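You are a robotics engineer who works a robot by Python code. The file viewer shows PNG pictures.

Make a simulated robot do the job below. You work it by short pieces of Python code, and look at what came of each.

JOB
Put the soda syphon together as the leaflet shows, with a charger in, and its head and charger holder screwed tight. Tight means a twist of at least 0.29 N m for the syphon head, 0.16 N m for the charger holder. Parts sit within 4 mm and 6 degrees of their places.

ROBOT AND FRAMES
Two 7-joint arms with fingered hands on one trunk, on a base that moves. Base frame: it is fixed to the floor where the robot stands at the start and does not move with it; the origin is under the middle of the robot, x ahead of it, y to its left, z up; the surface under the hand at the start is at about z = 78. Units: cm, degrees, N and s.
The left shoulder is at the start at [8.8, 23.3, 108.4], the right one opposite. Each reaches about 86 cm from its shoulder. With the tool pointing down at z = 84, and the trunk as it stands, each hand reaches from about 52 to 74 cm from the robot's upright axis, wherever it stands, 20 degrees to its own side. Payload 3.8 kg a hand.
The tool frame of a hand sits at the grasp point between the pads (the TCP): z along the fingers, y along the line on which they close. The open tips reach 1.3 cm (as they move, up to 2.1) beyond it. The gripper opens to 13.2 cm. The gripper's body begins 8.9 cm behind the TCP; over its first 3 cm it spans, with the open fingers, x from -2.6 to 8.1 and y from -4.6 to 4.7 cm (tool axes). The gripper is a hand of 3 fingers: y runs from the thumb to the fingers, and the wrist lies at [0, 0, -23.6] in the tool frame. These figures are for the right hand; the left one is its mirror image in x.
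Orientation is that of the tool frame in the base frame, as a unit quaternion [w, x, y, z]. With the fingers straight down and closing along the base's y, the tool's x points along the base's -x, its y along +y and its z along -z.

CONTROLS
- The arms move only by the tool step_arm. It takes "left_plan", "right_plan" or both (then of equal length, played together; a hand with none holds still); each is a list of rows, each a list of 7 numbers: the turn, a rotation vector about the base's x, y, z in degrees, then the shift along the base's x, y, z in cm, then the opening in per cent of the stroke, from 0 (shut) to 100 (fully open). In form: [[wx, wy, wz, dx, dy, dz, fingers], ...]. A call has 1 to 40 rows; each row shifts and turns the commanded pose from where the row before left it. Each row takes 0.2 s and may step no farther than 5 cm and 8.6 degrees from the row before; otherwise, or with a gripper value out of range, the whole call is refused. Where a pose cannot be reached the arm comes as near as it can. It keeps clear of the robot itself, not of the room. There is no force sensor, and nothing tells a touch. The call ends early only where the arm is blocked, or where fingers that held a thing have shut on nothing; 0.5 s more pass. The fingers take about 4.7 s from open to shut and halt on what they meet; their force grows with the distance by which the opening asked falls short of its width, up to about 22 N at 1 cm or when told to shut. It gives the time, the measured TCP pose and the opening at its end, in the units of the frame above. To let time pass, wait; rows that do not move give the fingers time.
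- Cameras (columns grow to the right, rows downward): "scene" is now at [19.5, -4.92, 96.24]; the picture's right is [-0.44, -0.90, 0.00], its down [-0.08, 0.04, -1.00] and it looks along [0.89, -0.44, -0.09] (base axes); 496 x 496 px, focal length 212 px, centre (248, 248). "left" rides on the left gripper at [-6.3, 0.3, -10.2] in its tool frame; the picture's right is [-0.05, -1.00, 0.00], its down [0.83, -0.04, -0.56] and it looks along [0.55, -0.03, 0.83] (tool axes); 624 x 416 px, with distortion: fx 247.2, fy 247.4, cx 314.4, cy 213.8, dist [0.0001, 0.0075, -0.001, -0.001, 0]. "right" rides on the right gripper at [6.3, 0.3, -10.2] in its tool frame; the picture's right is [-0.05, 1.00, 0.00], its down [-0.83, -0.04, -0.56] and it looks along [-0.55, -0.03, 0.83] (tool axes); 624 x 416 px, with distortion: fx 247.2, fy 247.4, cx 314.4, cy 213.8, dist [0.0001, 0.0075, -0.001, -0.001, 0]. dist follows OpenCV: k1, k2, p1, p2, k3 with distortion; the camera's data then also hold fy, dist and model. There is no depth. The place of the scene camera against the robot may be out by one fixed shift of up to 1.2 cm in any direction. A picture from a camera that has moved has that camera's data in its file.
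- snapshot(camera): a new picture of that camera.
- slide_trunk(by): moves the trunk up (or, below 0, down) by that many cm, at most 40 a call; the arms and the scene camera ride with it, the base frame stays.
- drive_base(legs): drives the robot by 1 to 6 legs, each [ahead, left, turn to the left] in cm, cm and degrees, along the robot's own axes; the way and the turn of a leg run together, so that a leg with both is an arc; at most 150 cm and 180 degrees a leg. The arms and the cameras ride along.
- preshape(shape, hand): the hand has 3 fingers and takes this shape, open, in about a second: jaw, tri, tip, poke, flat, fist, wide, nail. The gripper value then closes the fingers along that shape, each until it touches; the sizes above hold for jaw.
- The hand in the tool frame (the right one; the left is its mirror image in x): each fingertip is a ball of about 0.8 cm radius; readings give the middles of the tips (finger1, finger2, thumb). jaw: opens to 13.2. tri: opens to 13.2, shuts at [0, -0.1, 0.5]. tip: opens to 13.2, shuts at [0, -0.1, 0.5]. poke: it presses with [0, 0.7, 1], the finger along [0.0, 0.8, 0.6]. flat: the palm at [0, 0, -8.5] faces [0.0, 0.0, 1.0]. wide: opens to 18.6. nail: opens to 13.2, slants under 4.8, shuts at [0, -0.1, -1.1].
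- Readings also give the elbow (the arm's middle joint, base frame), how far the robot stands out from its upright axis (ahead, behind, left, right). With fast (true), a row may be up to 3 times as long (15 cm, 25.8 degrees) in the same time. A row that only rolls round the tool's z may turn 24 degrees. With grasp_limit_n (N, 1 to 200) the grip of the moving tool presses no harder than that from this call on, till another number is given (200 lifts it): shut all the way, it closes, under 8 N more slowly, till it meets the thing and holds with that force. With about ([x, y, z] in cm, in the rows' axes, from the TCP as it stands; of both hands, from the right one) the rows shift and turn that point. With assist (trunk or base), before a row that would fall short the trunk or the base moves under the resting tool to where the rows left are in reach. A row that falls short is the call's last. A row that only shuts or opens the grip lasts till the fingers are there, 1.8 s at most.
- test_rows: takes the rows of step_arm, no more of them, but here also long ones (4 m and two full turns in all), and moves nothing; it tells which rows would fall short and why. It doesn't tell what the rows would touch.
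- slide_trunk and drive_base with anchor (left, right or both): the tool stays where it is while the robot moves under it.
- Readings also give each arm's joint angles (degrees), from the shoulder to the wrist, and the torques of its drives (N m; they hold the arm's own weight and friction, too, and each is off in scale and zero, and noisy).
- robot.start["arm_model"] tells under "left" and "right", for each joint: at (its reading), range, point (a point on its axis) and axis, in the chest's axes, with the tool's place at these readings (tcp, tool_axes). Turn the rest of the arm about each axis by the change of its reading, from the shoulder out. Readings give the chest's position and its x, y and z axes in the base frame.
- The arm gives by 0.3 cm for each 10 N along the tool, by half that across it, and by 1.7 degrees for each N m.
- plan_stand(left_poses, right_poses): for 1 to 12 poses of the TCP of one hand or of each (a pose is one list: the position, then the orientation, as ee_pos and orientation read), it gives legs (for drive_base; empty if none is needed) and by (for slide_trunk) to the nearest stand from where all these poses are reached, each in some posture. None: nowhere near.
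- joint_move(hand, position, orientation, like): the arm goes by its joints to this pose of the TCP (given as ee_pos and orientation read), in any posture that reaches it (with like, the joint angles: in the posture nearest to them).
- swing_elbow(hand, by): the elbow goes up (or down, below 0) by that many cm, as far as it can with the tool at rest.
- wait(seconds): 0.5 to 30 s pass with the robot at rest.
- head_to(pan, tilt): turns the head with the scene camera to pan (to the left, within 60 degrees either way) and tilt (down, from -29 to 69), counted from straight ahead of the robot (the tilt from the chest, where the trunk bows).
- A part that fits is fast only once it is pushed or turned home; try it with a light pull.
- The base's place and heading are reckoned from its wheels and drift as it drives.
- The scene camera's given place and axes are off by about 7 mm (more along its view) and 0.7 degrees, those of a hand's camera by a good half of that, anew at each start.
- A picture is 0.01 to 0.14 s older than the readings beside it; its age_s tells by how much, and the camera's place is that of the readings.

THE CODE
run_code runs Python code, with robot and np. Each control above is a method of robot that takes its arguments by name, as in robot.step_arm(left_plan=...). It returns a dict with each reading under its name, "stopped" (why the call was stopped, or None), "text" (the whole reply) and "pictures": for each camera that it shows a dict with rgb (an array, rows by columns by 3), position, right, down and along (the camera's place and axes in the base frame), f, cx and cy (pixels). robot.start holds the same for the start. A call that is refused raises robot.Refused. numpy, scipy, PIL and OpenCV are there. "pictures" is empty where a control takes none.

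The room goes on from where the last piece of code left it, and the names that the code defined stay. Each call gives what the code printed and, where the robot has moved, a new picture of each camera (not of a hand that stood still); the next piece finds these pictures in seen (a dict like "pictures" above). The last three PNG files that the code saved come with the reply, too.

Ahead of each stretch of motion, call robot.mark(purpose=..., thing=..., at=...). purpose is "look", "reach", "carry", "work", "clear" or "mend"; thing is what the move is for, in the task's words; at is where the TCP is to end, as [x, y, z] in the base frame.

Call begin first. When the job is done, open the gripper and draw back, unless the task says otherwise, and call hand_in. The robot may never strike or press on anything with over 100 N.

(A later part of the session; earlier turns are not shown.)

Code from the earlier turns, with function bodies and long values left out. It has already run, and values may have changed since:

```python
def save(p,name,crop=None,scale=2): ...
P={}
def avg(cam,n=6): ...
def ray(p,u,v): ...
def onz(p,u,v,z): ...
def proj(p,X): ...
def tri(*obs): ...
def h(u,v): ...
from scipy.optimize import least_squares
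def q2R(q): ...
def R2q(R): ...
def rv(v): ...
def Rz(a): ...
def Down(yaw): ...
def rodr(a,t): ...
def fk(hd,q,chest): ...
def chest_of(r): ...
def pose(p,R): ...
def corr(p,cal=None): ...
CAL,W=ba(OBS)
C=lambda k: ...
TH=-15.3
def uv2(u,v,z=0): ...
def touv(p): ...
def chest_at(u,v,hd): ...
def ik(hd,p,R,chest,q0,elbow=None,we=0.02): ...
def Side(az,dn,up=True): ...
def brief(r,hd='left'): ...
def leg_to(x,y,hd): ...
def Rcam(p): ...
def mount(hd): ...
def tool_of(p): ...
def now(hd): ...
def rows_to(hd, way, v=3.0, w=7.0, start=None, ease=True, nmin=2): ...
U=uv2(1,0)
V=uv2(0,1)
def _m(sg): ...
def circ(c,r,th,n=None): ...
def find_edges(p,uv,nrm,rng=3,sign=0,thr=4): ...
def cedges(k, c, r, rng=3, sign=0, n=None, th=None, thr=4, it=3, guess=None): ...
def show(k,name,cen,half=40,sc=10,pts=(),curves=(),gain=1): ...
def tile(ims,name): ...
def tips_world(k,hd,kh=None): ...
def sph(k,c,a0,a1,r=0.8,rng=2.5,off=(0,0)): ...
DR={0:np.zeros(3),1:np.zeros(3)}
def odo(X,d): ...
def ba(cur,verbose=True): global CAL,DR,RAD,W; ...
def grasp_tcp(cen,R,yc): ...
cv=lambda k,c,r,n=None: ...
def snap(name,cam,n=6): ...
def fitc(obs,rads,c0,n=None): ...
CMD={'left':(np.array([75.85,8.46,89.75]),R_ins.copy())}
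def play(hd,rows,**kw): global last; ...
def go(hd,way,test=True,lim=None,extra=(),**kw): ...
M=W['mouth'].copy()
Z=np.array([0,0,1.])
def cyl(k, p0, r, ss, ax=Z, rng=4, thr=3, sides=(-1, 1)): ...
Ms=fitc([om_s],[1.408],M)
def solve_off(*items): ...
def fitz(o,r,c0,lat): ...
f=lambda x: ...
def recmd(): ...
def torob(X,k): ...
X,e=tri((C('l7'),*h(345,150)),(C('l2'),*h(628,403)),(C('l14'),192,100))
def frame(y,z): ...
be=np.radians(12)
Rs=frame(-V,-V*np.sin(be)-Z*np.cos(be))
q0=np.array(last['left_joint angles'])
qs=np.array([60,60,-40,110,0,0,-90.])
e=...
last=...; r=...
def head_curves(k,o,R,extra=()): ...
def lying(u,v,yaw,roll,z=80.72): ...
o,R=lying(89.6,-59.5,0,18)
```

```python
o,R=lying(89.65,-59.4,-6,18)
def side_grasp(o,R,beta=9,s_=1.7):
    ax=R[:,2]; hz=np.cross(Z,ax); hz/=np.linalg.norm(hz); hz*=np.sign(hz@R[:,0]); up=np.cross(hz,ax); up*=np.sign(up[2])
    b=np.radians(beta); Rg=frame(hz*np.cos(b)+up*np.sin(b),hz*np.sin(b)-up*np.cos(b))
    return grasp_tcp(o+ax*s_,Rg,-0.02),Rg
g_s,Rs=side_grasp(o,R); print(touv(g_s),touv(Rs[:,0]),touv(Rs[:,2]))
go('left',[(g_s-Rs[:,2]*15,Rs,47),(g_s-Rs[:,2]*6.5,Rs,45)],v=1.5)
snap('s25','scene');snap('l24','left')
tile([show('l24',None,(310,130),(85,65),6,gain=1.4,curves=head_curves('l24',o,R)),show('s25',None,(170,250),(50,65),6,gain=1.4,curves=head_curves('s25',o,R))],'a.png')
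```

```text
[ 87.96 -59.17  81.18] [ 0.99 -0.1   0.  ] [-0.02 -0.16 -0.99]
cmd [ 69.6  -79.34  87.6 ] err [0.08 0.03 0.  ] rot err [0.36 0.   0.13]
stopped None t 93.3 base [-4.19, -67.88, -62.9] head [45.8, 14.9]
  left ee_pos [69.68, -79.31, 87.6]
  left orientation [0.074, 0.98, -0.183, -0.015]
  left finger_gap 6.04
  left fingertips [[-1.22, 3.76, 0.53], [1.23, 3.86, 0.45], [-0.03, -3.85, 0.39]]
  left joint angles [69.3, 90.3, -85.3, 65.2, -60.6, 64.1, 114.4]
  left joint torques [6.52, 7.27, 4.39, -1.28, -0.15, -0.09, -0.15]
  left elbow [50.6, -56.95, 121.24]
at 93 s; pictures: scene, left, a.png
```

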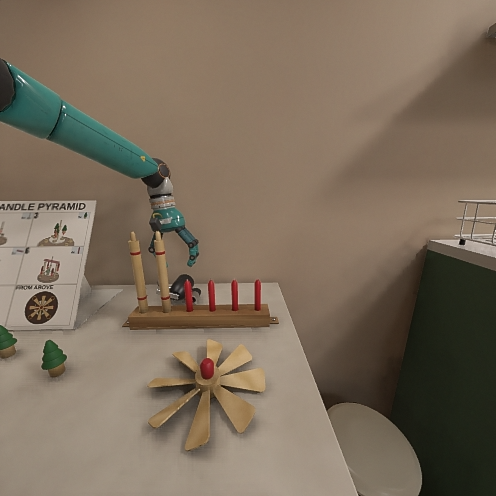

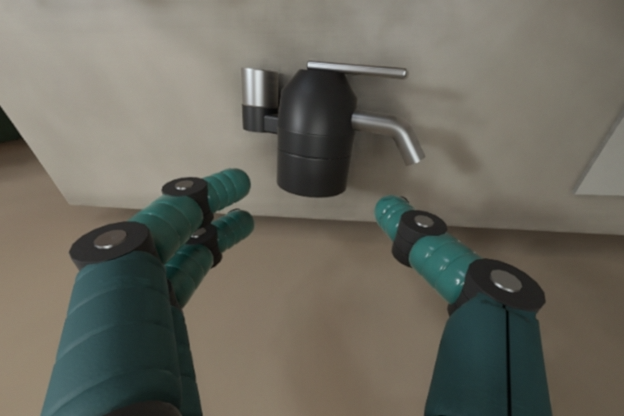

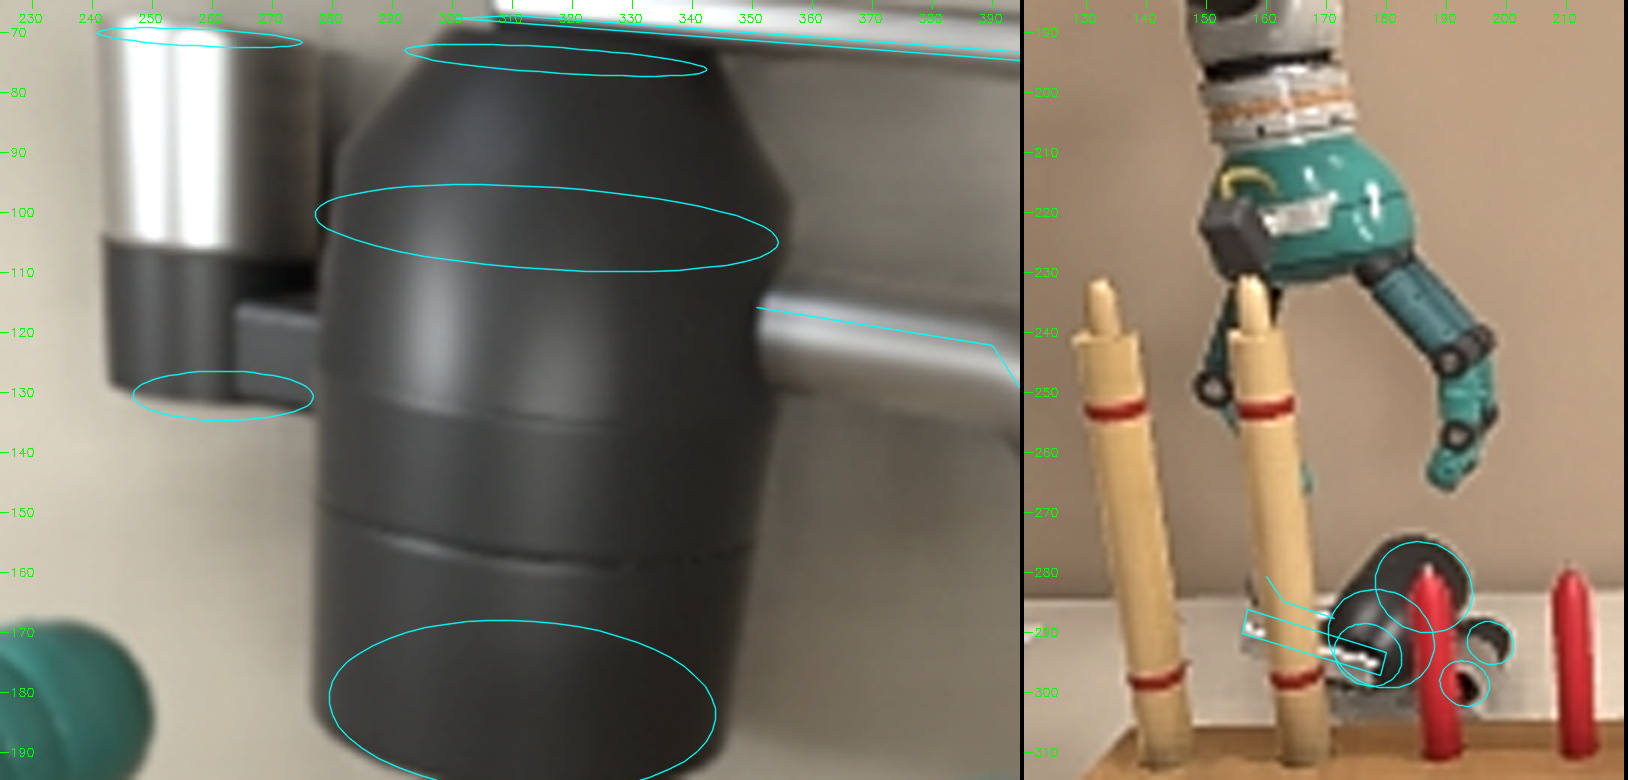

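```python
o2=o+[0,0,.17]
for k in ['l23','l24']:
    for ss in [np.linspace(.3,2.0,8),np.linspace(2.2,3.6,8),np.linspace(3.8,5.5,8)]:
        q=cyl(k,o2,2.55,ss,ax=R[:,2],rng=4,thr=2)
ob=cedges('l24',o2,2.58,n=R[:,2],sign=1,rng=4,th=np.linspace(0,2*np.pi,90)[[ (circ(o2,2.58,np.array([t]),R[:,2])[0]-o2)[2]>0.5 for t in np.linspace(0,2*np.pi,90)]])
cb=onz(C('l24'),*ob['cen'],o2[2]); print('base centre',touv(cb))
p24,R24=tool_of(P['l24'])
tl=lambda X:R24.T@(X-p24)
print('base in tool',tl(cb))
for nm,a23,a24 in [('tip in',(338.5,148),(408,166)),('tip out',(346.5,144),(425,158)),('lever end',(337,105),(406.5,73))]:
    X,e=tri((C('l23'),*a23),(C('l24'),*a24)); print(nm,R.T@(X-cb),tl(X),e)
X,e=tri((C('l24'),416.5,162),(C('s24'),157.5,281.5)); print('tip',R.T@(X-cb),tl(X),e)
show('l24','a.png',(330,135),(105,75),6,[ob['e']],gain=1.4)
```

```text
l23 lat [ 0.36  0.93 -0.05] off 0.008 at 1.1 slope 1.83 deg r 2.506 n 16/16
l23 lat [ 0.36  0.93 -0.05] off 0.074 at 2.9 slope 2.07 deg r 2.476 n 14/16
l23 lat [ 0.36  0.93 -0.05] off -0.001 at 4.6 slope -4.03 deg r 2.397 n 9/16
l24 lat [ 0.36  0.92 -0.14] off 0.032 at 1.1 slope 1.86 deg r 2.552 n 16/16
l24 lat [ 0.36  0.92 -0.14] off 0.099 at 2.9 slope 2.06 deg r 2.520 n 14/16
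l24 lat [ 0.36  0.92 -0.14] off 0.021 at 4.6 slope -0.33 deg r 2.365 n 11/15
l24 shift [ 1.74 -3.13] r 2.755 n 35 rms 0.28
base centre [ 89.39 -59.25  80.89]
base in tool [ 1.45 -0.04  6.78]
tip in [-6.31  0.95  2.8 ] [-1.34 -5.26  3.11] [0.01, 0.01]
tip out [-7.04  0.26  3.25] [-1.79 -6.22  3.39] [0.03, 0.03]
lever end [-4.89 -0.31  7.2 ] [-5.74 -4.57  4.89] [0.02, 0.02]
tip [-6.8  -0.82  2.63] [-1.16 -6.49  4.47] [0.2, 0.2]
at 93 s; pictures: a.png
```

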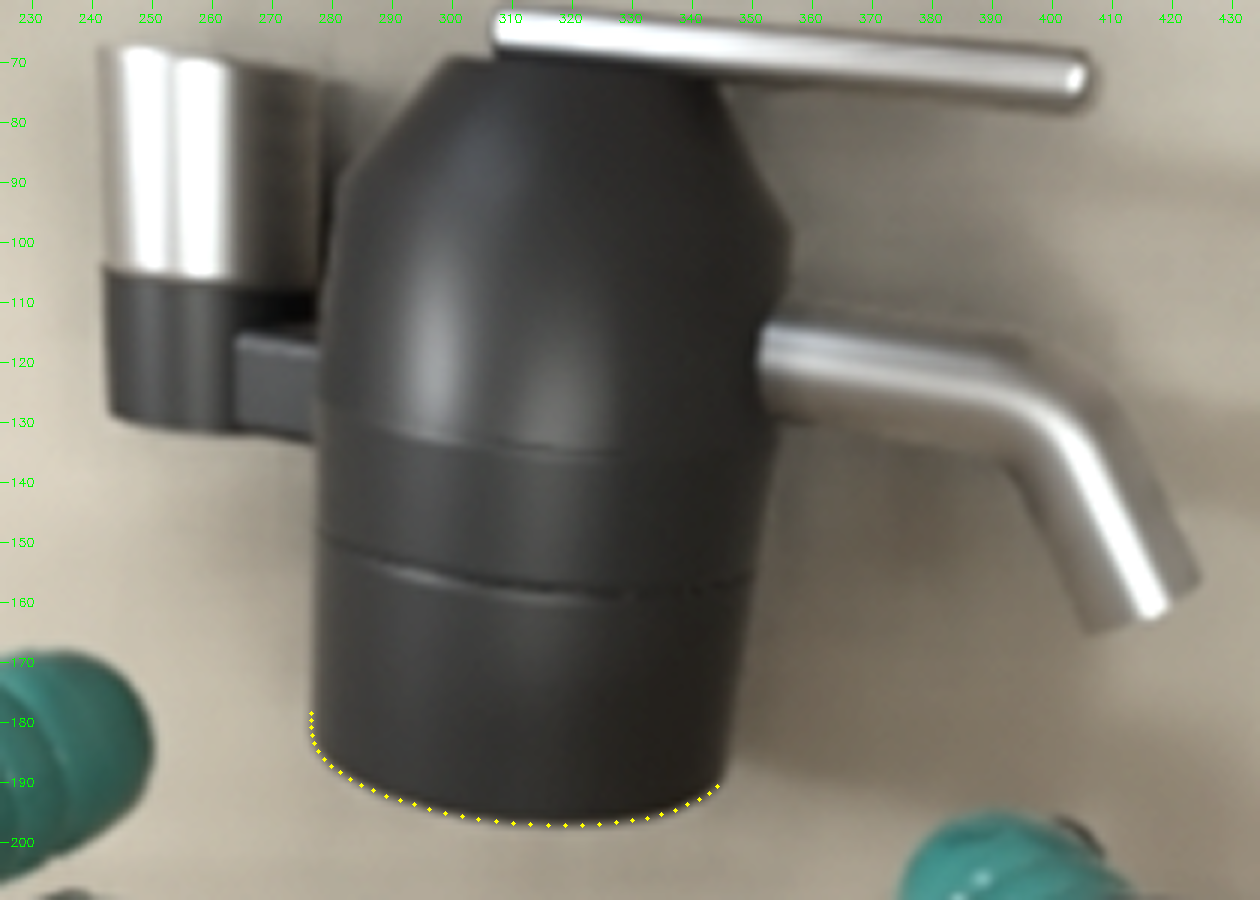

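```python
def axdist(k,e,o,ax):
    out=[]
    for a in e:
        c,d=ray(C(k),*a); n=np.cross(d,ax); n/=np.linalg.norm(n); out.append(abs((c-o)@n))
    return np.array(out)
def rimres(k,e,o,ax,r):
    cu=proj(C(k),circ(o,r,np.linspace(0,2*np.pi,721),ax)); out=[]
    for a in e:
        i=min(np.argmin(((cu-a)**2).sum(1)),719); t=cu[i+1]-cu[i]; out.append((t[0]*(a-cu[i])[1]-t[1]*(a-cu[i])[0])/np.linalg.norm(t))
    return np.array(out)
SIL={k:cyl(k,o2,2.55,np.linspace(.3,2.8,14),ax=R[:,2],rng=4,thr=2)['e'] for k in ['l23','l24']}
tt=np.linspace(0,2*np.pi,90); tt=tt[(circ(o2,2.55,tt,R[:,2])-o2)[:,2]>0.9]
RIM={'l24':ob['e'],'l23':cedges('l23',o2,2.52,n=R[:,2],sign=1,rng=3,th=tt)['e'],'s24':cedges('s24',o2,2.52,n=R[:,2],sign=1,rng=2,th=tt)['e']}
def f(x):
    ax=uv2(-1,x[3],x[4]);ax/=np.linalg.norm(ax); sh={'l24':0,'l23':np.array([x[6],x[7],0]),'s24':V*x[8]+Z*x[9]}
    return np.concatenate([(axdist(k,e,x[:3]+sh[k],ax)-x[5])/.03 for k,e in SIL.items()]+[rimres(k,e,x[:3]+sh[k],ax,x[5])/.5 for k,e in RIM.items()]+[x[6:]/.1])
sol=least_squares(f,np.r_[o2,.13,0,2.5,0,0,0,0],loss='soft_l1'); x=sol.x
ax=uv2(-1,x[3],x[4]);ax/=np.linalg.norm(ax); ob_=x[:3]
print(touv(ob_),np.degrees(x[3:5]),x[5:],np.sqrt(np.diag(np.linalg.inv(sol.jac.T@sol.jac))))
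print('base in tool',tl(ob_),'axis in tool',R24.T@ax*100)
```

```text
l23 lat [ 0.36  0.93 -0.05] off 0.021 at 1.6 slope 2.21 deg r 2.501 n 28/28
l24 lat [ 0.36  0.92 -0.14] off 0.047 at 1.6 slope 2.13 deg r 2.546 n 28/28
l23 shift [ 1.09 -1.8 ] r 2.787 n 33 rms 0.16
s24 shift [-1.18 -0.08] r 2.55 n 34 rms 0.13
[ 89.44 -59.31  81.53] [ 7.66 -6.08] [ 2.47  0.03 -0.08  0.1  -0.3 ] [0.05 0.04 0.1  0.   0.01 0.01 0.02 0.02 0.05 0.08]
base in tool [1.5  0.11 6.16] axis in tool [-99.36  -4.66  10.25]
at 93 s; pictures: none, as the robot has not moved
```

```python
xs=R[:,0]-ax*(R[:,0]@ax); xs/=np.linalg.norm(xs); RH=np.array([xs,np.cross(ax,xs),ax]).T
oH=CMD['left'][0]+CMD['left'][1]@tl(ob_)-[0,0,.12]
g_s,Rs=side_grasp(oH,RH,beta=9,s_=1.65); print(touv(g_s),touv(Rs[:,2]))
go('left',[(g_s-Rs[:,2]*4.3,Rs,45),(g_s-Rs[:,2]*2.0,Rs,45)],v=0.7,w=2)
snap('s26','scene');snap('l25','left')
tile([show('l25',None,(320,160),(130,85),4,gain=1.4),show('s26',None,(170,260),(45,55),7,gain=1.4)],'a.png')
```

```text
[ 87.78 -59.11  81.7 ] [ 0.08 -0.17 -0.98]
cmd [ 69.   -79.81  83.66] err [ 0.07 -0.05 -0.02] rot err [0.28 0.15 0.22]
stopped None t 95.4 base [-4.19, -67.88, -62.9] head [45.8, 14.9]
  left ee_pos [69.07, -79.86, 83.64]
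  left orientation [0.085, 0.976, -0.2, 0.034]
  left finger_gap 6.04
  left fingertips [[-1.22, 3.76, 0.53], [1.23, 3.86, 0.45], [-0.03, -3.85, 0.39]]
  left joint angles [68.3, 91.3, -90.6, 73.2, -63.6, 50.1, 117.6]
  left joint torques [6.13, 7.2, 4.45, -1.82, -0.13, -0.17, -0.21]
  left elbow [50.71, -56.17, 121.06]
at 95 s; pictures: scene, left, a.png
```

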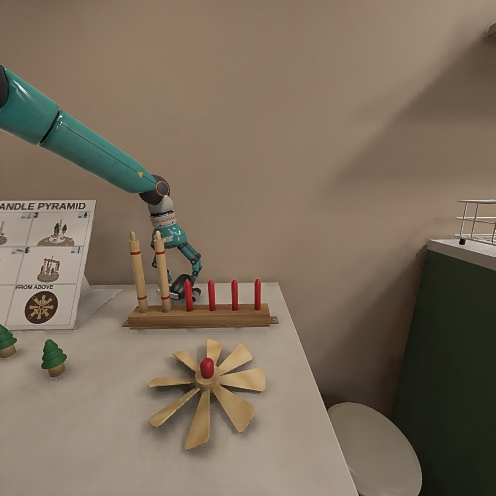

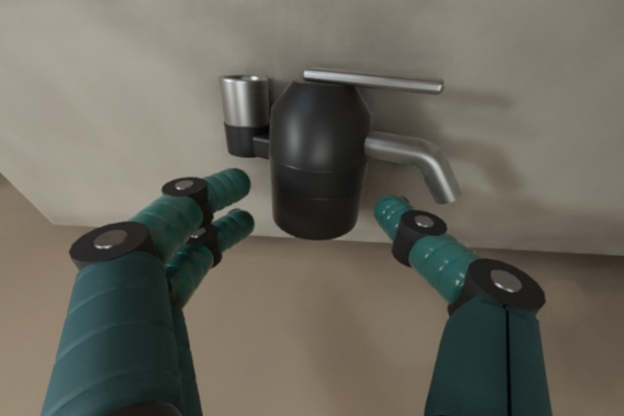

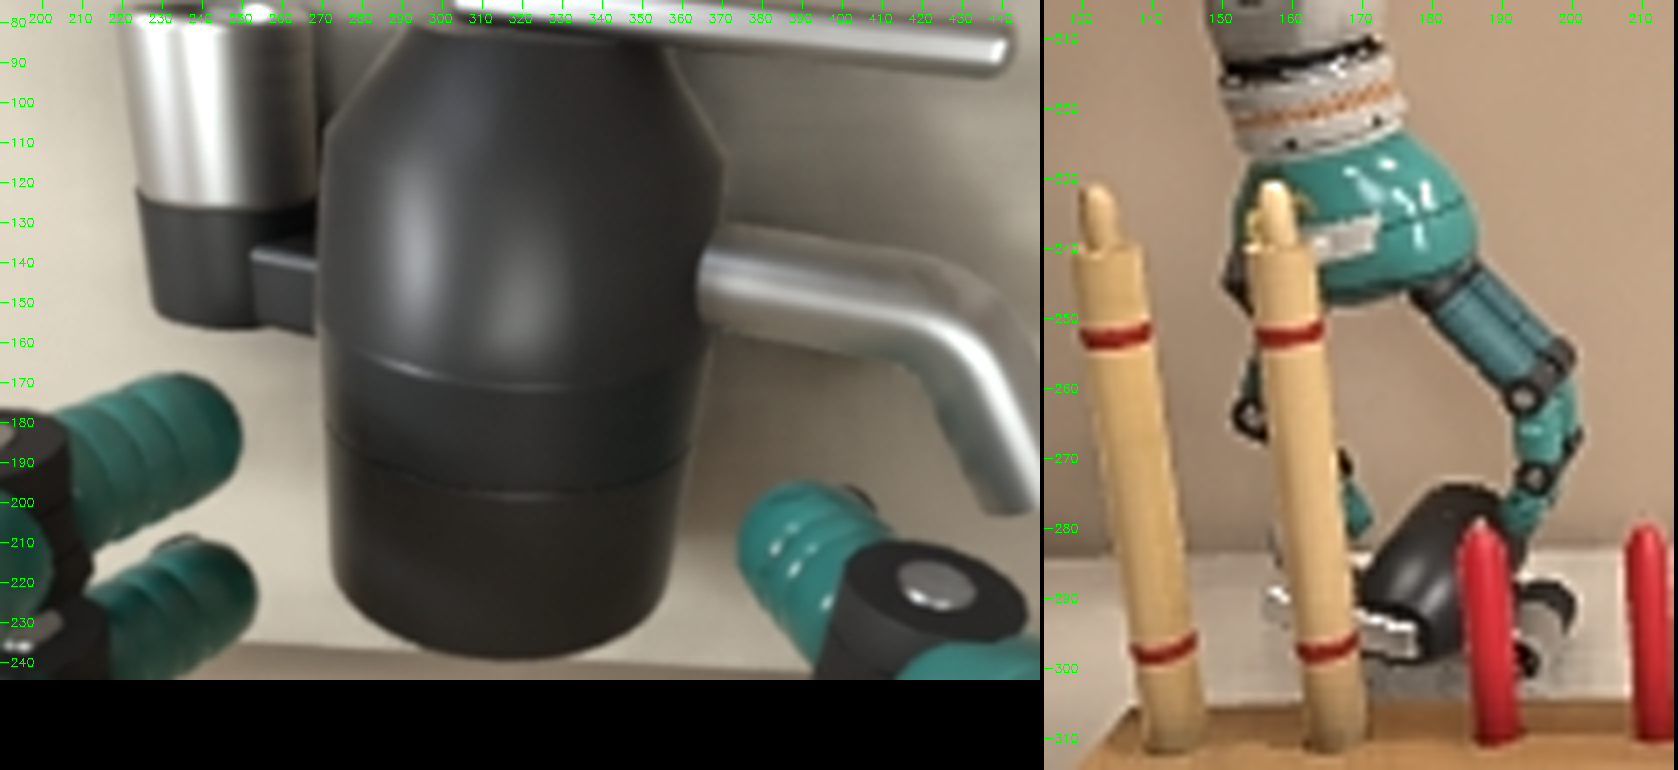

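```python
def fit_head(k,o,ax,r=2.47,smax=2.8,side=None,rng=4):
    e=cyl(k,o,r,np.linspace(.3,smax,14),ax=ax,rng=rng,thr=2)['e']
    tt=np.linspace(0,2*np.pi,90); w=C(k)['position']-o; w-=ax*(w@ax); w/=np.linalg.norm(w); tt=tt[(circ(o,r,tt,ax)-o)@w>0.7]
    rim=cedges(k,o,r,n=ax,sign=1,rng=rng,th=tt,thr=2)['e']
    e1=np.cross(ax,w)
    def f(x):
        a_=ax+x[3]*w+x[4]*e1;a_/=np.linalg.norm(a_)
        return np.r_[(axdist(k,e,x[:3],a_)-r)/.02,rimres(k,rim,x[:3],a_,r)/.4]
    sol=least_squares(f,np.r_[o,0,0],loss='soft_l1');x=sol.x; a_=ax+x[3]*w+x[4]*e1
    return x[:3],a_/np.linalg.norm(a_),e,rim
o5,a5,e,rim=fit_head('l25',ob_,ax)
p25,R25=tool_of(P['l25']); print(touv(o5),R25.T@(o5-p25),R25.T@a5*100)
X,er=tri((C('l24'),408,166),(C('l25'),439,204));print('tip in tool',R25.T@(X-p25),er)
show('l25','a.png',(320,180),(70,65),6,[e,rim],gain=1.4)
```

```text
l25 lat [ 0.4   0.91 -0.13] off 0.163 at 1.6 slope -0.17 deg r 2.429 n 28/28
l25 shift [ 3.47 -3.63] r 2.479 n 36 rms 0.09
[ 89.4  -59.15  81.34] [ 1.62 -0.15  2.36] [-99.97   0.42   2.21]
tip in tool [-0.82 -5.74 -0.11] [0.09, 0.09]
at 95 s; pictures: a.png
```

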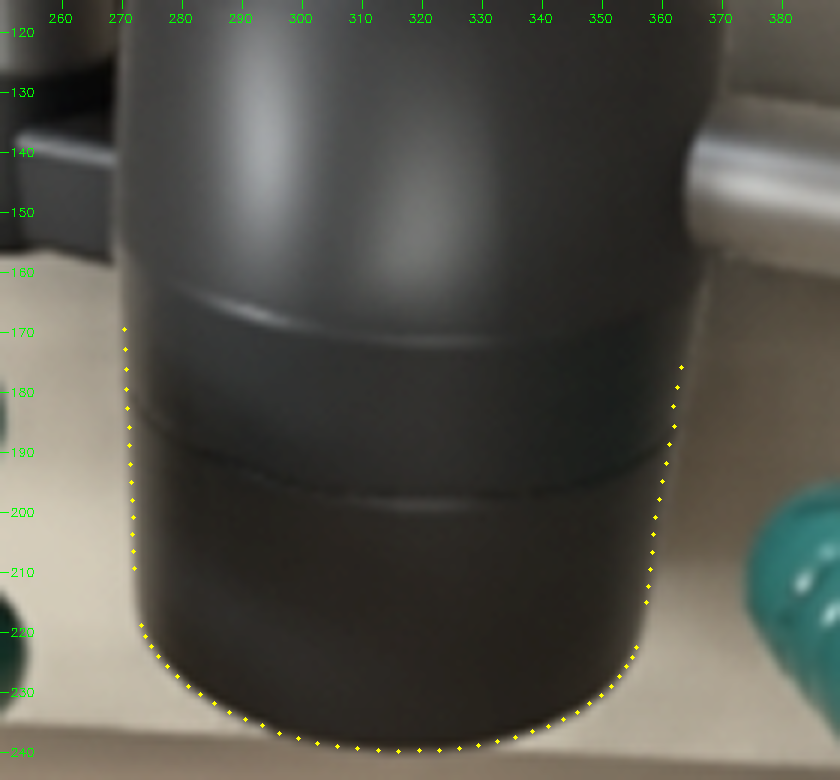

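```python
g_s=CMD['left'][0]+Rs@np.array([0,-0.12,2.02])
r=go('left',[(g_s,Rs,45)],v=0.5,ease=False,lim=22,extra=[[0,0,0,0,0,0,0]])
snap('l26','left')
if not r['stopped'] and 4.4<last['left_finger_gap']<5.2:
    go('left',[(g_s+[0,0,4],None,None)],v=1.0)
snap('s27','scene');snap('l27','left')
tile([show('l26',None,(330,180),(140,100),3,gain=1.4),show('l27',None,(330,180),(140,100),3,gain=1.4)],'a.png')
```

```text
cmd [ 69.12 -80.07  81.66] err [ 0.04 -0.02  0.  ] rot err [0.05 0.21 0.32]
stopped None t 98.3 base [-4.18, -67.88, -62.9] head [45.8, 14.9]
  left ee_pos [69.16, -80.09, 81.66]
  left orientation [0.087, 0.976, -0.199, 0.034]
  left finger_gap 4.44
  left fingertips [[-1.22, 3.09, 0.61], [1.26, 2.98, 0.45], [-0.06, -2.97, 0.35]]
  left joint angles [66.4, 88.9, -90.6, 70.7, -62.6, 48.4, 116.3]
  left joint torques [5.61, 7.06, 3.96, -1.5, -0.1, 0.16, -0.32]
  left elbow [50.94, -56.85, 119.66]
cmd [ 69.12 -80.07  85.66] err [ 0.01  0.01 -0.04] rot err [0.25 0.03 0.21]
stopped None t 99.9 base [-4.18, -67.88, -62.9] head [45.8, 14.9]
  left ee_pos [69.13, -80.06, 85.62]
  left orientation [0.085, 0.975, -0.2, 0.035]
  left finger_gap 4.45
  left fingertips [[-1.22, 3.09, 0.61], [1.26, 2.98, 0.45], [-0.06, -2.97, 0.35]]
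  left joint angles [69.8, 92.8, -89.4, 73.9, -64.5, 52.7, 118.3]
  left joint torques [6.93, 7.42, 5.15, -1.78, -0.03, -0.07, -0.25]
  left elbow [50.16, -55.68, 122.01]
at 100 s; pictures: scene, left, a.png
```

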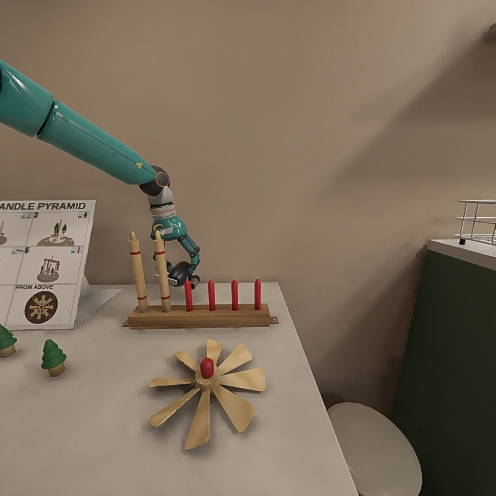

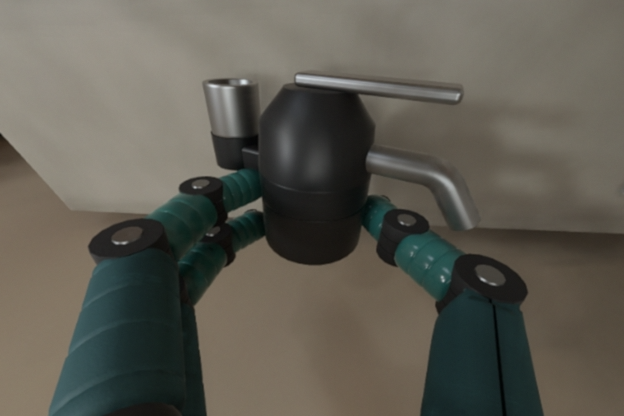

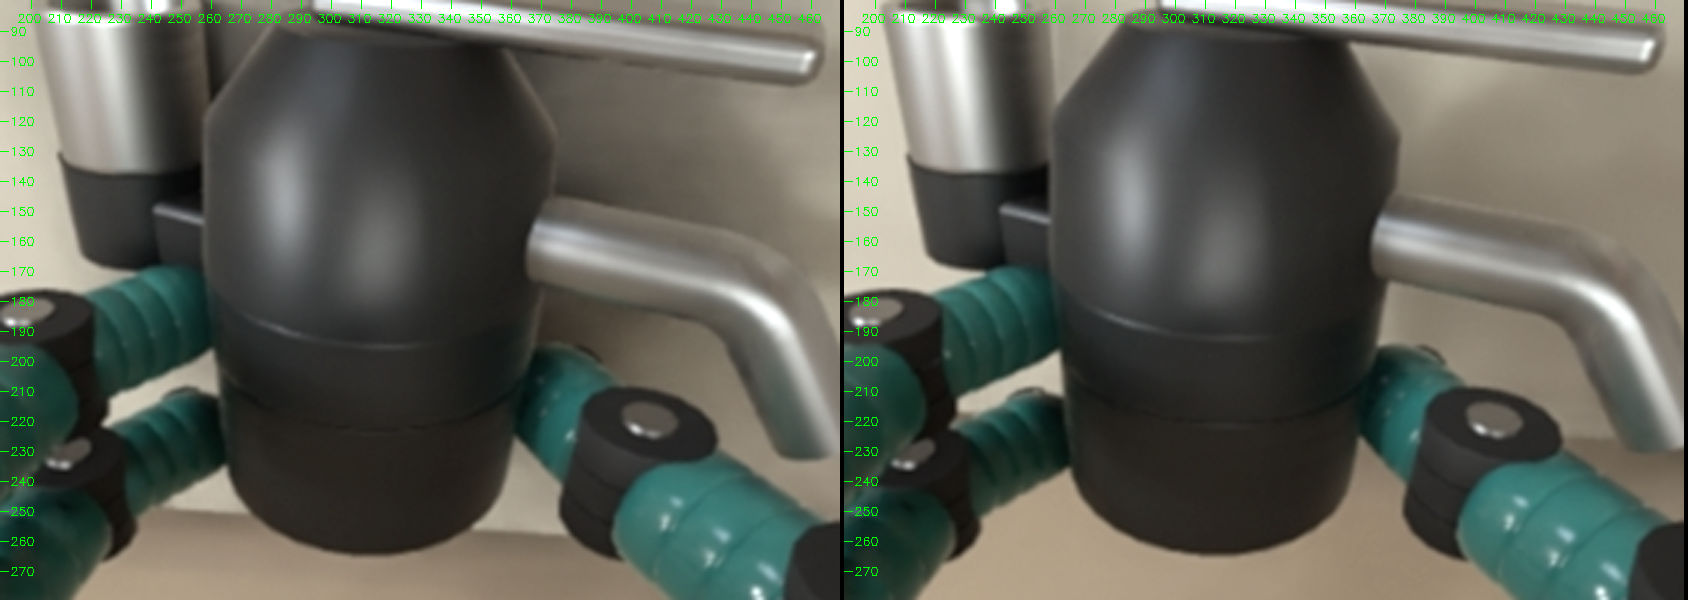

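```python
robot.mark(purpose='carry',thing='syphon head',at=[41.7,-36.8,102])
go('left',[(g_s+[0,0,22],None,None),(uv2(82,-59,110),None,None),(uv2(62,-66,114),Down(TH+110),None)],v=2.2)
snap('l28','left')
p28,R28=tool_of(P['l28'])
o5,a5,e,rim=fit_head('l28',p28+R28@[1.62,0,.38],-R28[:,0],smax=5.2,rng=3)
print(R28.T@(o5-p28),R28.T@a5*100)
show('l28','a.png',(320,190),(80,85),5,[e,rim],gain=1.4)
rs=np.random.RandomState(0)
for st in [(-3,-48,0),(0,-56,0)]:
  ch=chest_at(st[0],st[1],TH+st[2])
  for az in [-30,-10,10]:
    for nm,el in [('down',uv2(st[0]+5,st[1]+33,88)),('mid',uv2(st[0]+5,st[1]+50,97))]:
        sols=set()
        for j5,j6,j7 in [(-70,40,-90),(110,40,30),(-130,40,-20),(0,40,150)]:
            q,e,pts=ik('left',np.r_[M[:2],104],Side(TH+az,0,False),ch,np.array([20,40,-20,110,j5,j6,j7.]),elbow=el)
            if e<.1 and q[5]>0: sols.add((tuple(int(v) for v in q.round()),tuple(int(v) for v in touv(pts[3]).round())))
        print(st,az,nm,sols)
```

```text
Traceback (most recent call last):
  File "code48", line 16
    q,e,pts=ik('left',np.r_[M[:2],104],Side(TH+az,0,False),ch,np.array([20,40,-20,110,j5,j6,j7.]),elbow=el)
                                                                                               ^
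SyntaxError: invalid syntax
at 100 s; pictures: none, as the robot has not moved
```

```python
robot.mark(purpose='carry',thing='syphon head',at=[41.7,-36.8,102])
go('left',[(g_s+[0,0,22],None,None),(uv2(82,-59,110),None,None),(uv2(62,-66,114),Down(TH+110),None)],v=2.2)
snap('l28','left')
p28,R28=tool_of(P['l28'])
o5,a5,e,rim=fit_head('l28',p28+R28@[1.62,0,.38],-R28[:,0],smax=5.2,rng=3)
print(R28.T@(o5-p28),R28.T@a5*100)
show('l28','a.png',(320,190),(80,85),5,[e,rim],gain=1.4)
for st in [(-3,-48,0),(0,-56,0)]:
  ch=chest_at(st[0],st[1],TH+st[2])
  for az in [-30,-10,10]:
    for nm,el in [('down',uv2(st[0]+5,st[1]+33,88)),('mid',uv2(st[0]+5,st[1]+50,97))]:
        sols=set()
        for j5,j6,j7 in [(-70,40,-90),(110,40,30),(-130,40,-20),(0,40,150)]:
            q,e,pts=ik('left',np.r_[M[:2],104],Side(TH+az,0,False),ch,np.array([20.,40,-20,110,j5,j6,j7]),elbow=el)
            if e<.1 and q[5]>0: sols.add((tuple(int(v) for v in q.round()),tuple(int(v) for v in touv(pts[3]).round())))
        print(st,az,nm,sols)
```

```text
cmd [ 42.39 -80.02 114.  ] err [ 0.1  -0.02  0.07] rot err [0.   0.   0.08]
stopped None t 105.2 base [-4.18, -67.88, -62.9] head [45.8, 14.9]
  left ee_pos [42.49, -80.04, 114.07]
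  left orientation [0.0, 0.736, -0.677, 0.0]
  left finger_gap 4.44
  left fingertips [[-1.22, 3.09, 0.61], [1.26, 2.98, 0.45], [-0.06, -2.97, 0.35]]
  left joint angles [103.9, 104.1, -67.4, 120.0, -61.9, 102.1, 110.5]
  left joint torques [4.72, 0.94, 5.18, -2.18, -0.25, 0.01, -0.26]
  left elbow [47.77, -51.39, 130.14]
l28 lat [1.   0.08 0.03] off -0.025 at 2.8 slope -0.03 deg r 2.449 n 24/26
l28 shift [-9.29 -9.59] r 3.04 n 14 rms 0.3
[1.43 0.04 0.42] [-99.98  -0.68   1.61]
(-3, -48, 0) -30 down {((17, 68, -20, 122, 163, 12, -9), (5, 5, 104)), ((15, 17, 16, 122, -118, 49, -121), (5, -14, 87))}
(-3, -48, 0) -30 mid {((12, 53, -7, 122, -137, 17, -78), (4, 1, 97)), ((17, 68, -20, 122, 163, 12, -9), (5, 5, 104))}
(-3, -48, 0) -10 down {((18, 52, -20, 131, 163, 43, -26), (6, 0, 97)), ((13, 11, 5, 131, -163, 43, -92), (3, -18, 86))}
(-3, -48, 0) -10 mid {((18, 52, -20, 131, 163, 43, -25), (6, 0, 97)), ((13, 11, 5, 131, -163, 43, -92), (3, -18, 86))}
(-3, -48, 0) 10 down {((17, 17, -15, 131, 147, 57, -51), (6, -16, 87))}
(-3, -48, 0) 10 mid {((29, 44, -35, 132, 147, 75, -22), (12, -4, 95))}
(0, -56, 0) -30 down {((-1, 69, -1, 119, -15, 3, 171), (2, -2, 105)), ((14, 16, 32, 120, -104, 61, -132), (7, -22, 87))}
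(0, -56, 0) -30 mid {((1, 51, 10, 119, -88, 21, -126), (1, -6, 97)), ((-1, 69, -1, 119, -15, 3, 171), (2, -2, 105))}
(0, -56, 0) -10 down {((7, 14, 19, 132, -141, 44, -105), (3, -23, 86)), ((2, 62, -6, 132, 163, 31, -16), (2, -4, 101))}
(0, -56, 0) -10 mid {((2, 39, 6, 132, -163, 31, -65), (1, -11, 92)), ((2, 62, -6, 132, 163, 31, -16), (2, -4, 101))}
(0, -56, 0) 10 down {((8, 20, 0, 136, 163, 49, -59), (3, -21, 87))}
(0, -56, 0) 10 mid {((13, 53, -20, 137, 152, 64, -19), (7, -7, 97))}
at 105 s; pictures: scene, left, a.png
```

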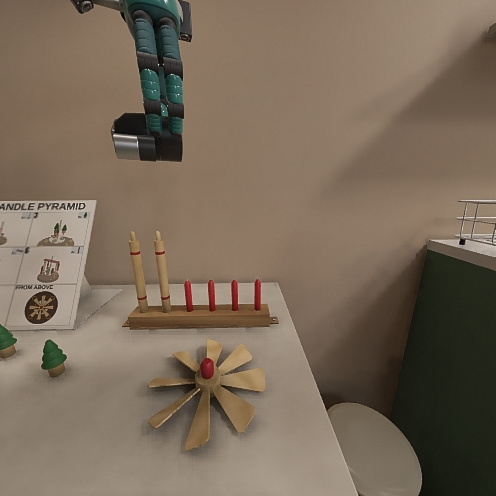

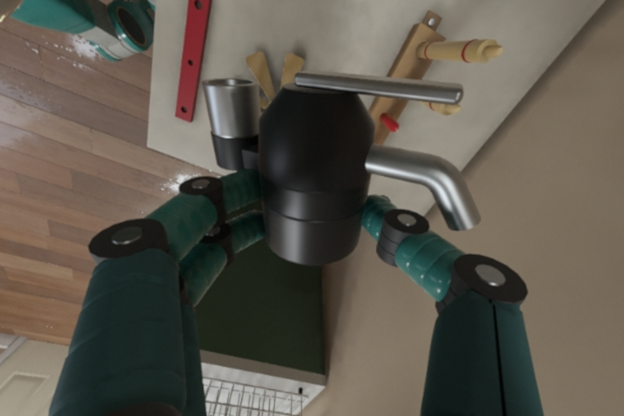

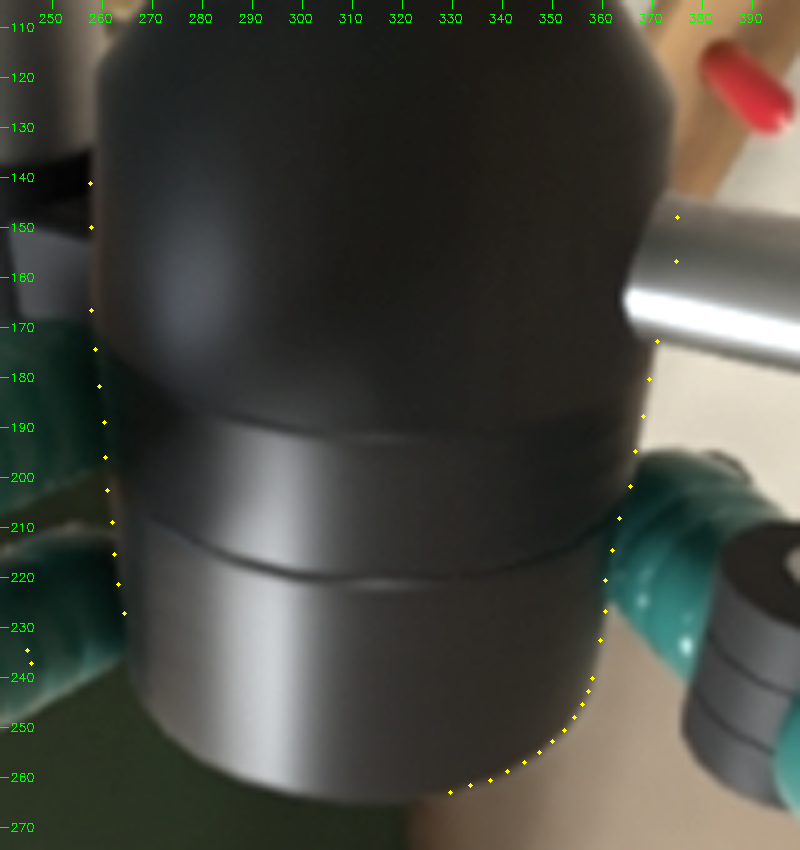

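```python
last=robot.drive_base(legs=[leg_to(*uv2(-2,-49)[:2],TH)]); brief(last)
CUR=4; DR[4]=np.zeros(3); recmd(); print(touv(CMD['left'][0]))
last=robot.head_to(pan=40,tilt=5)
snap('s28','scene')
show('s28','a.png',(248,248),248,2,[proj(C('s28'),[W[n] for n in ['xTR','xBL','xTL','t1','t2','holder','rod']]+[Ms+[0,0,1.9]])])
ch=chest_of(last); Rp=Side(TH-35,0,False); pp=np.r_[M[:2],111]-Rp[:,2]*2
q,e,pts=ik('left',pp,Rp,ch,np.array([15.,30,10,120,-100,45,-120]),elbow=uv2(5,-12,90)); print(q,e,touv(pts[3]))
q0=np.array(last['left_joint angles'])
for t in np.linspace(0,1,9):
    p_,R_,pts,_=fk('left',q0+(q-q0)*t,ch); print(touv(p_),touv(pts[5]),touv(pts[3]))
```

```text
stopped None t 108.2 base [-14.68, -46.07, -14.2] head [45.8, 14.9]
  left ee_pos [25.14, -19.61, 114.01]
  left orientation [-0.002, 0.949, -0.315, -0.001]
  left finger_gap 4.44
  left fingertips [[-1.22, 3.09, 0.61], [1.26, 2.98, 0.45], [-0.06, -2.97, 0.35]]
  left joint angles [103.8, 103.9, -67.4, 119.8, -62.0, 102.4, 110.6]
  left joint torques [4.69, 0.46, 4.89, -2.43, -0.19, 0.04, -0.23]
  left elbow [7.59, 3.14, 130.36]
[ 29.38 -12.3  114.06]
[  20.33   24.99   21.87  126.09 -109.97   58.05 -113.21] 0.0015527730748568047 [  8.13 -10.47  89.38]
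[ 29.45 -12.25 113.95] [ 29.54 -12.35 137.58] [  6.39   4.99 129.99]
[ 33.96 -17.63 112.03] [ 31.75 -16.97 135.54] [ 11.72   4.05 128.4 ]
[ 37.14 -24.08 110.08] [ 33.03 -20.42 133.06] [ 16.26   2.93 124.82]
[ 39.07 -30.57 109.01] [ 33.65 -22.37 130.5 ] [ 19.46   1.61 119.62]
[ 40.39 -35.83 109.39] [ 33.88 -22.63 127.88] [ 20.92   0.05 113.32]
[ 41.96 -38.51 111.02] [ 33.84 -21.22 124.93] [ 20.42  -1.83 106.53]
[ 44.22 -37.54 112.84] [ 33.35 -18.32 121.26] [17.97 -4.15 99.88]
[ 46.77 -32.41 113.28] [ 31.89 -14.35 116.6 ] [13.75 -7.   93.99]
[ 48.14 -23.48 111.  ] [ 28.78  -9.92 111.  ] [  8.13 -10.47  89.38]
at 109 s; pictures: scene, right, left, a.png
```

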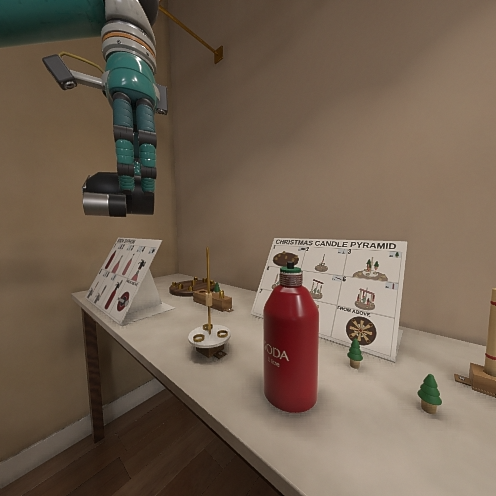

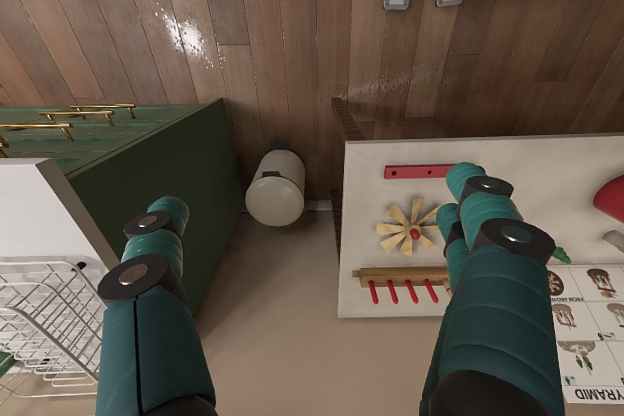

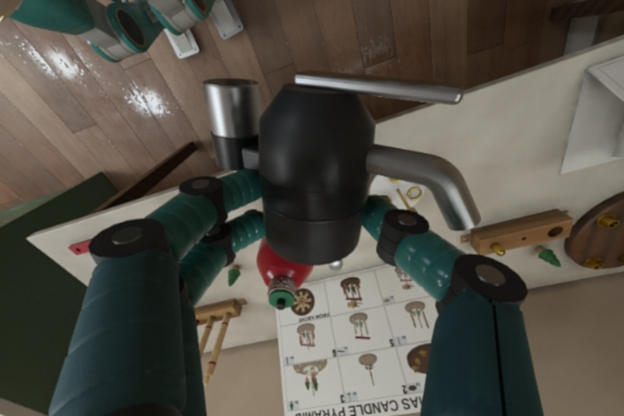

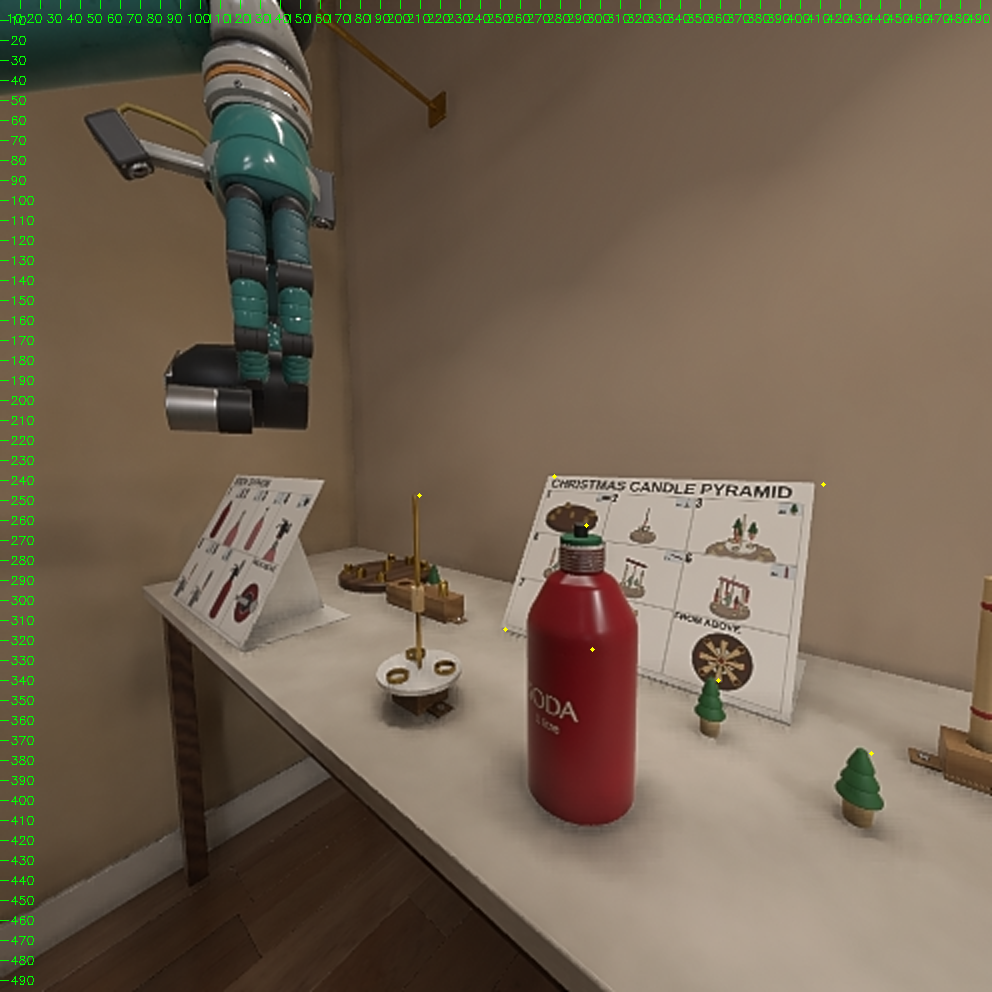

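```python
snap('l29','left')
last=robot.joint_move(hand='left',position=[float(v) for v in pp],orientation=R2q(Rp),like=[float(v) for v in q]); brief(last)
recmd(); print(CMD['left'][0]-pp)
r=go('left',[(np.r_[M[:2],106.0],Rp,None)],v=1.2)
last=robot.head_to(pan=40,tilt=5) if abs(last['head pan, tilt'][0]-40)>25 else last
snap('s29','scene');snap('l30','left')
tile([show('s29',None,proj(C('s29'),Ms+[0,0,3]),(50,50),8,gain=1.3),show('l30',None,(312,290),(100,120),4,gain=1.3)],'a.png')
```

```text
Traceback (most recent call last):
  File "code51", line 3, in <module>
    last=robot.joint_move(hand='left',position=[float(v) for v in pp],orientation=R2q(Rp),like=[float(v) for v in q]); brief(last)
Refused: it found no way there; nothing moved
at 109 s; pictures: scene
```

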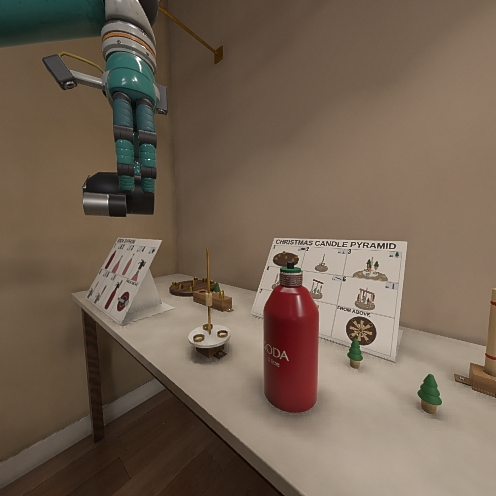

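```python
way=[(uv2(38,-22,113),Down(TH-35),None),(pp,Rp,None)]
# the roll from yaw 143 to -50 must go clockwise: add a middle pose
way=[(uv2(34,-17,113.5),Down(46),None)]+way
rows=rows_to('left',way,start=CMD['left'],w=8.3); print(len(rows))
print(robot.test_rows(left_plan=rows[:40])['text'])
for az in [-25,-45,-55]:
    Rq=Side(TH+az,0,False)
    rows=rows_to('left',[way[0],(uv2(38,-22,113),Down(TH+az),None),(np.r_[M[:2],111]-Rq[:,2]*2,Rq,None)],start=CMD['left'],w=8.45,ease=False); print(az,len(rows),robot.test_rows(left_plan=rows[:40])['text'])
```

```text
37
every row is in reach
left fingertips at the last pose, as now bent (base frame): [[43.0, -33.8, 112.2], [42.9, -33.9, 109.8], [38.2, -37.6, 110.9]]
-25 33 every row is in reach
left fingertips at the last pose, as now bent (base frame): [[42.4, -33.6, 112.2], [42.4, -33.7, 109.8], [38.4, -38.2, 111.0]]
-45 35 every row is in reach
left fingertips at the last pose, as now bent (base frame): [[43.5, -34.1, 112.2], [43.4, -34.1, 109.8], [38.2, -37.0, 111.0]]
-55 36 every row is in reach
left fingertips at the last pose, as now bent (base frame): [[44.0, -34.5, 112.2], [43.9, -34.5, 109.8], [38.2, -36.4, 111.0]]
at 109 s; pictures: scene
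```

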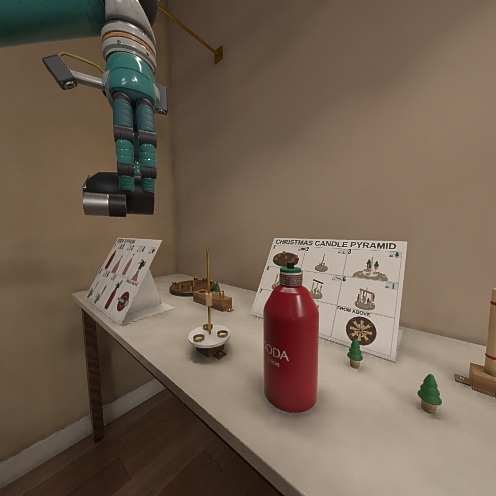

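```python
r=go('left',way,w=8.3)
snap('s29','scene');snap('l30','left')
tile([show('s29',None,proj(C('s29'),Ms+[0,0,6]),(50,60),7,gain=1.3),show('l30',None,(312,290),(100,120),4,gain=1.3)],'a.png')
print(robot.test_rows(left_plan=rows_to('left',[(np.r_[M[:2],106.0],Rp,None),(np.r_[M[:2],100.5],Rp,None)],start=CMD['left'],v=1))['text'])
```

```text
cmd [ 40.24 -35.35 111.  ] err [-0.04  0.09  0.04] rot err [ 0.07 -0.03 -0.  ]
stopped None t 117.7 base [-14.69, -46.06, -14.2] head [39.9, 5.0]
  left ee_pos [40.2, -35.26, 111.04]
  left orientation [0.64, 0.301, 0.64, -0.3]
  left finger_gap 4.44
  left fingertips [[-1.27, 2.94, 0.58], [1.26, 2.98, 0.45], [-0.06, -2.97, 0.35]]
  left joint angles [13.9, 78.4, -9.6, 125.4, -165.0, 5.1, -28.0]
  left joint torques [5.03, 7.2, 6.35, 3.35, -0.36, -0.47, -0.26]
  left elbow [5.53, 5.53, 110.48]
every row is in reach
left fingertips at the last pose, as now bent (base frame): [[44.2, -35.4, 101.7], [44.2, -35.4, 99.3], [39.5, -39.2, 100.4]]
at 118 s; pictures: scene, left, a.png
```

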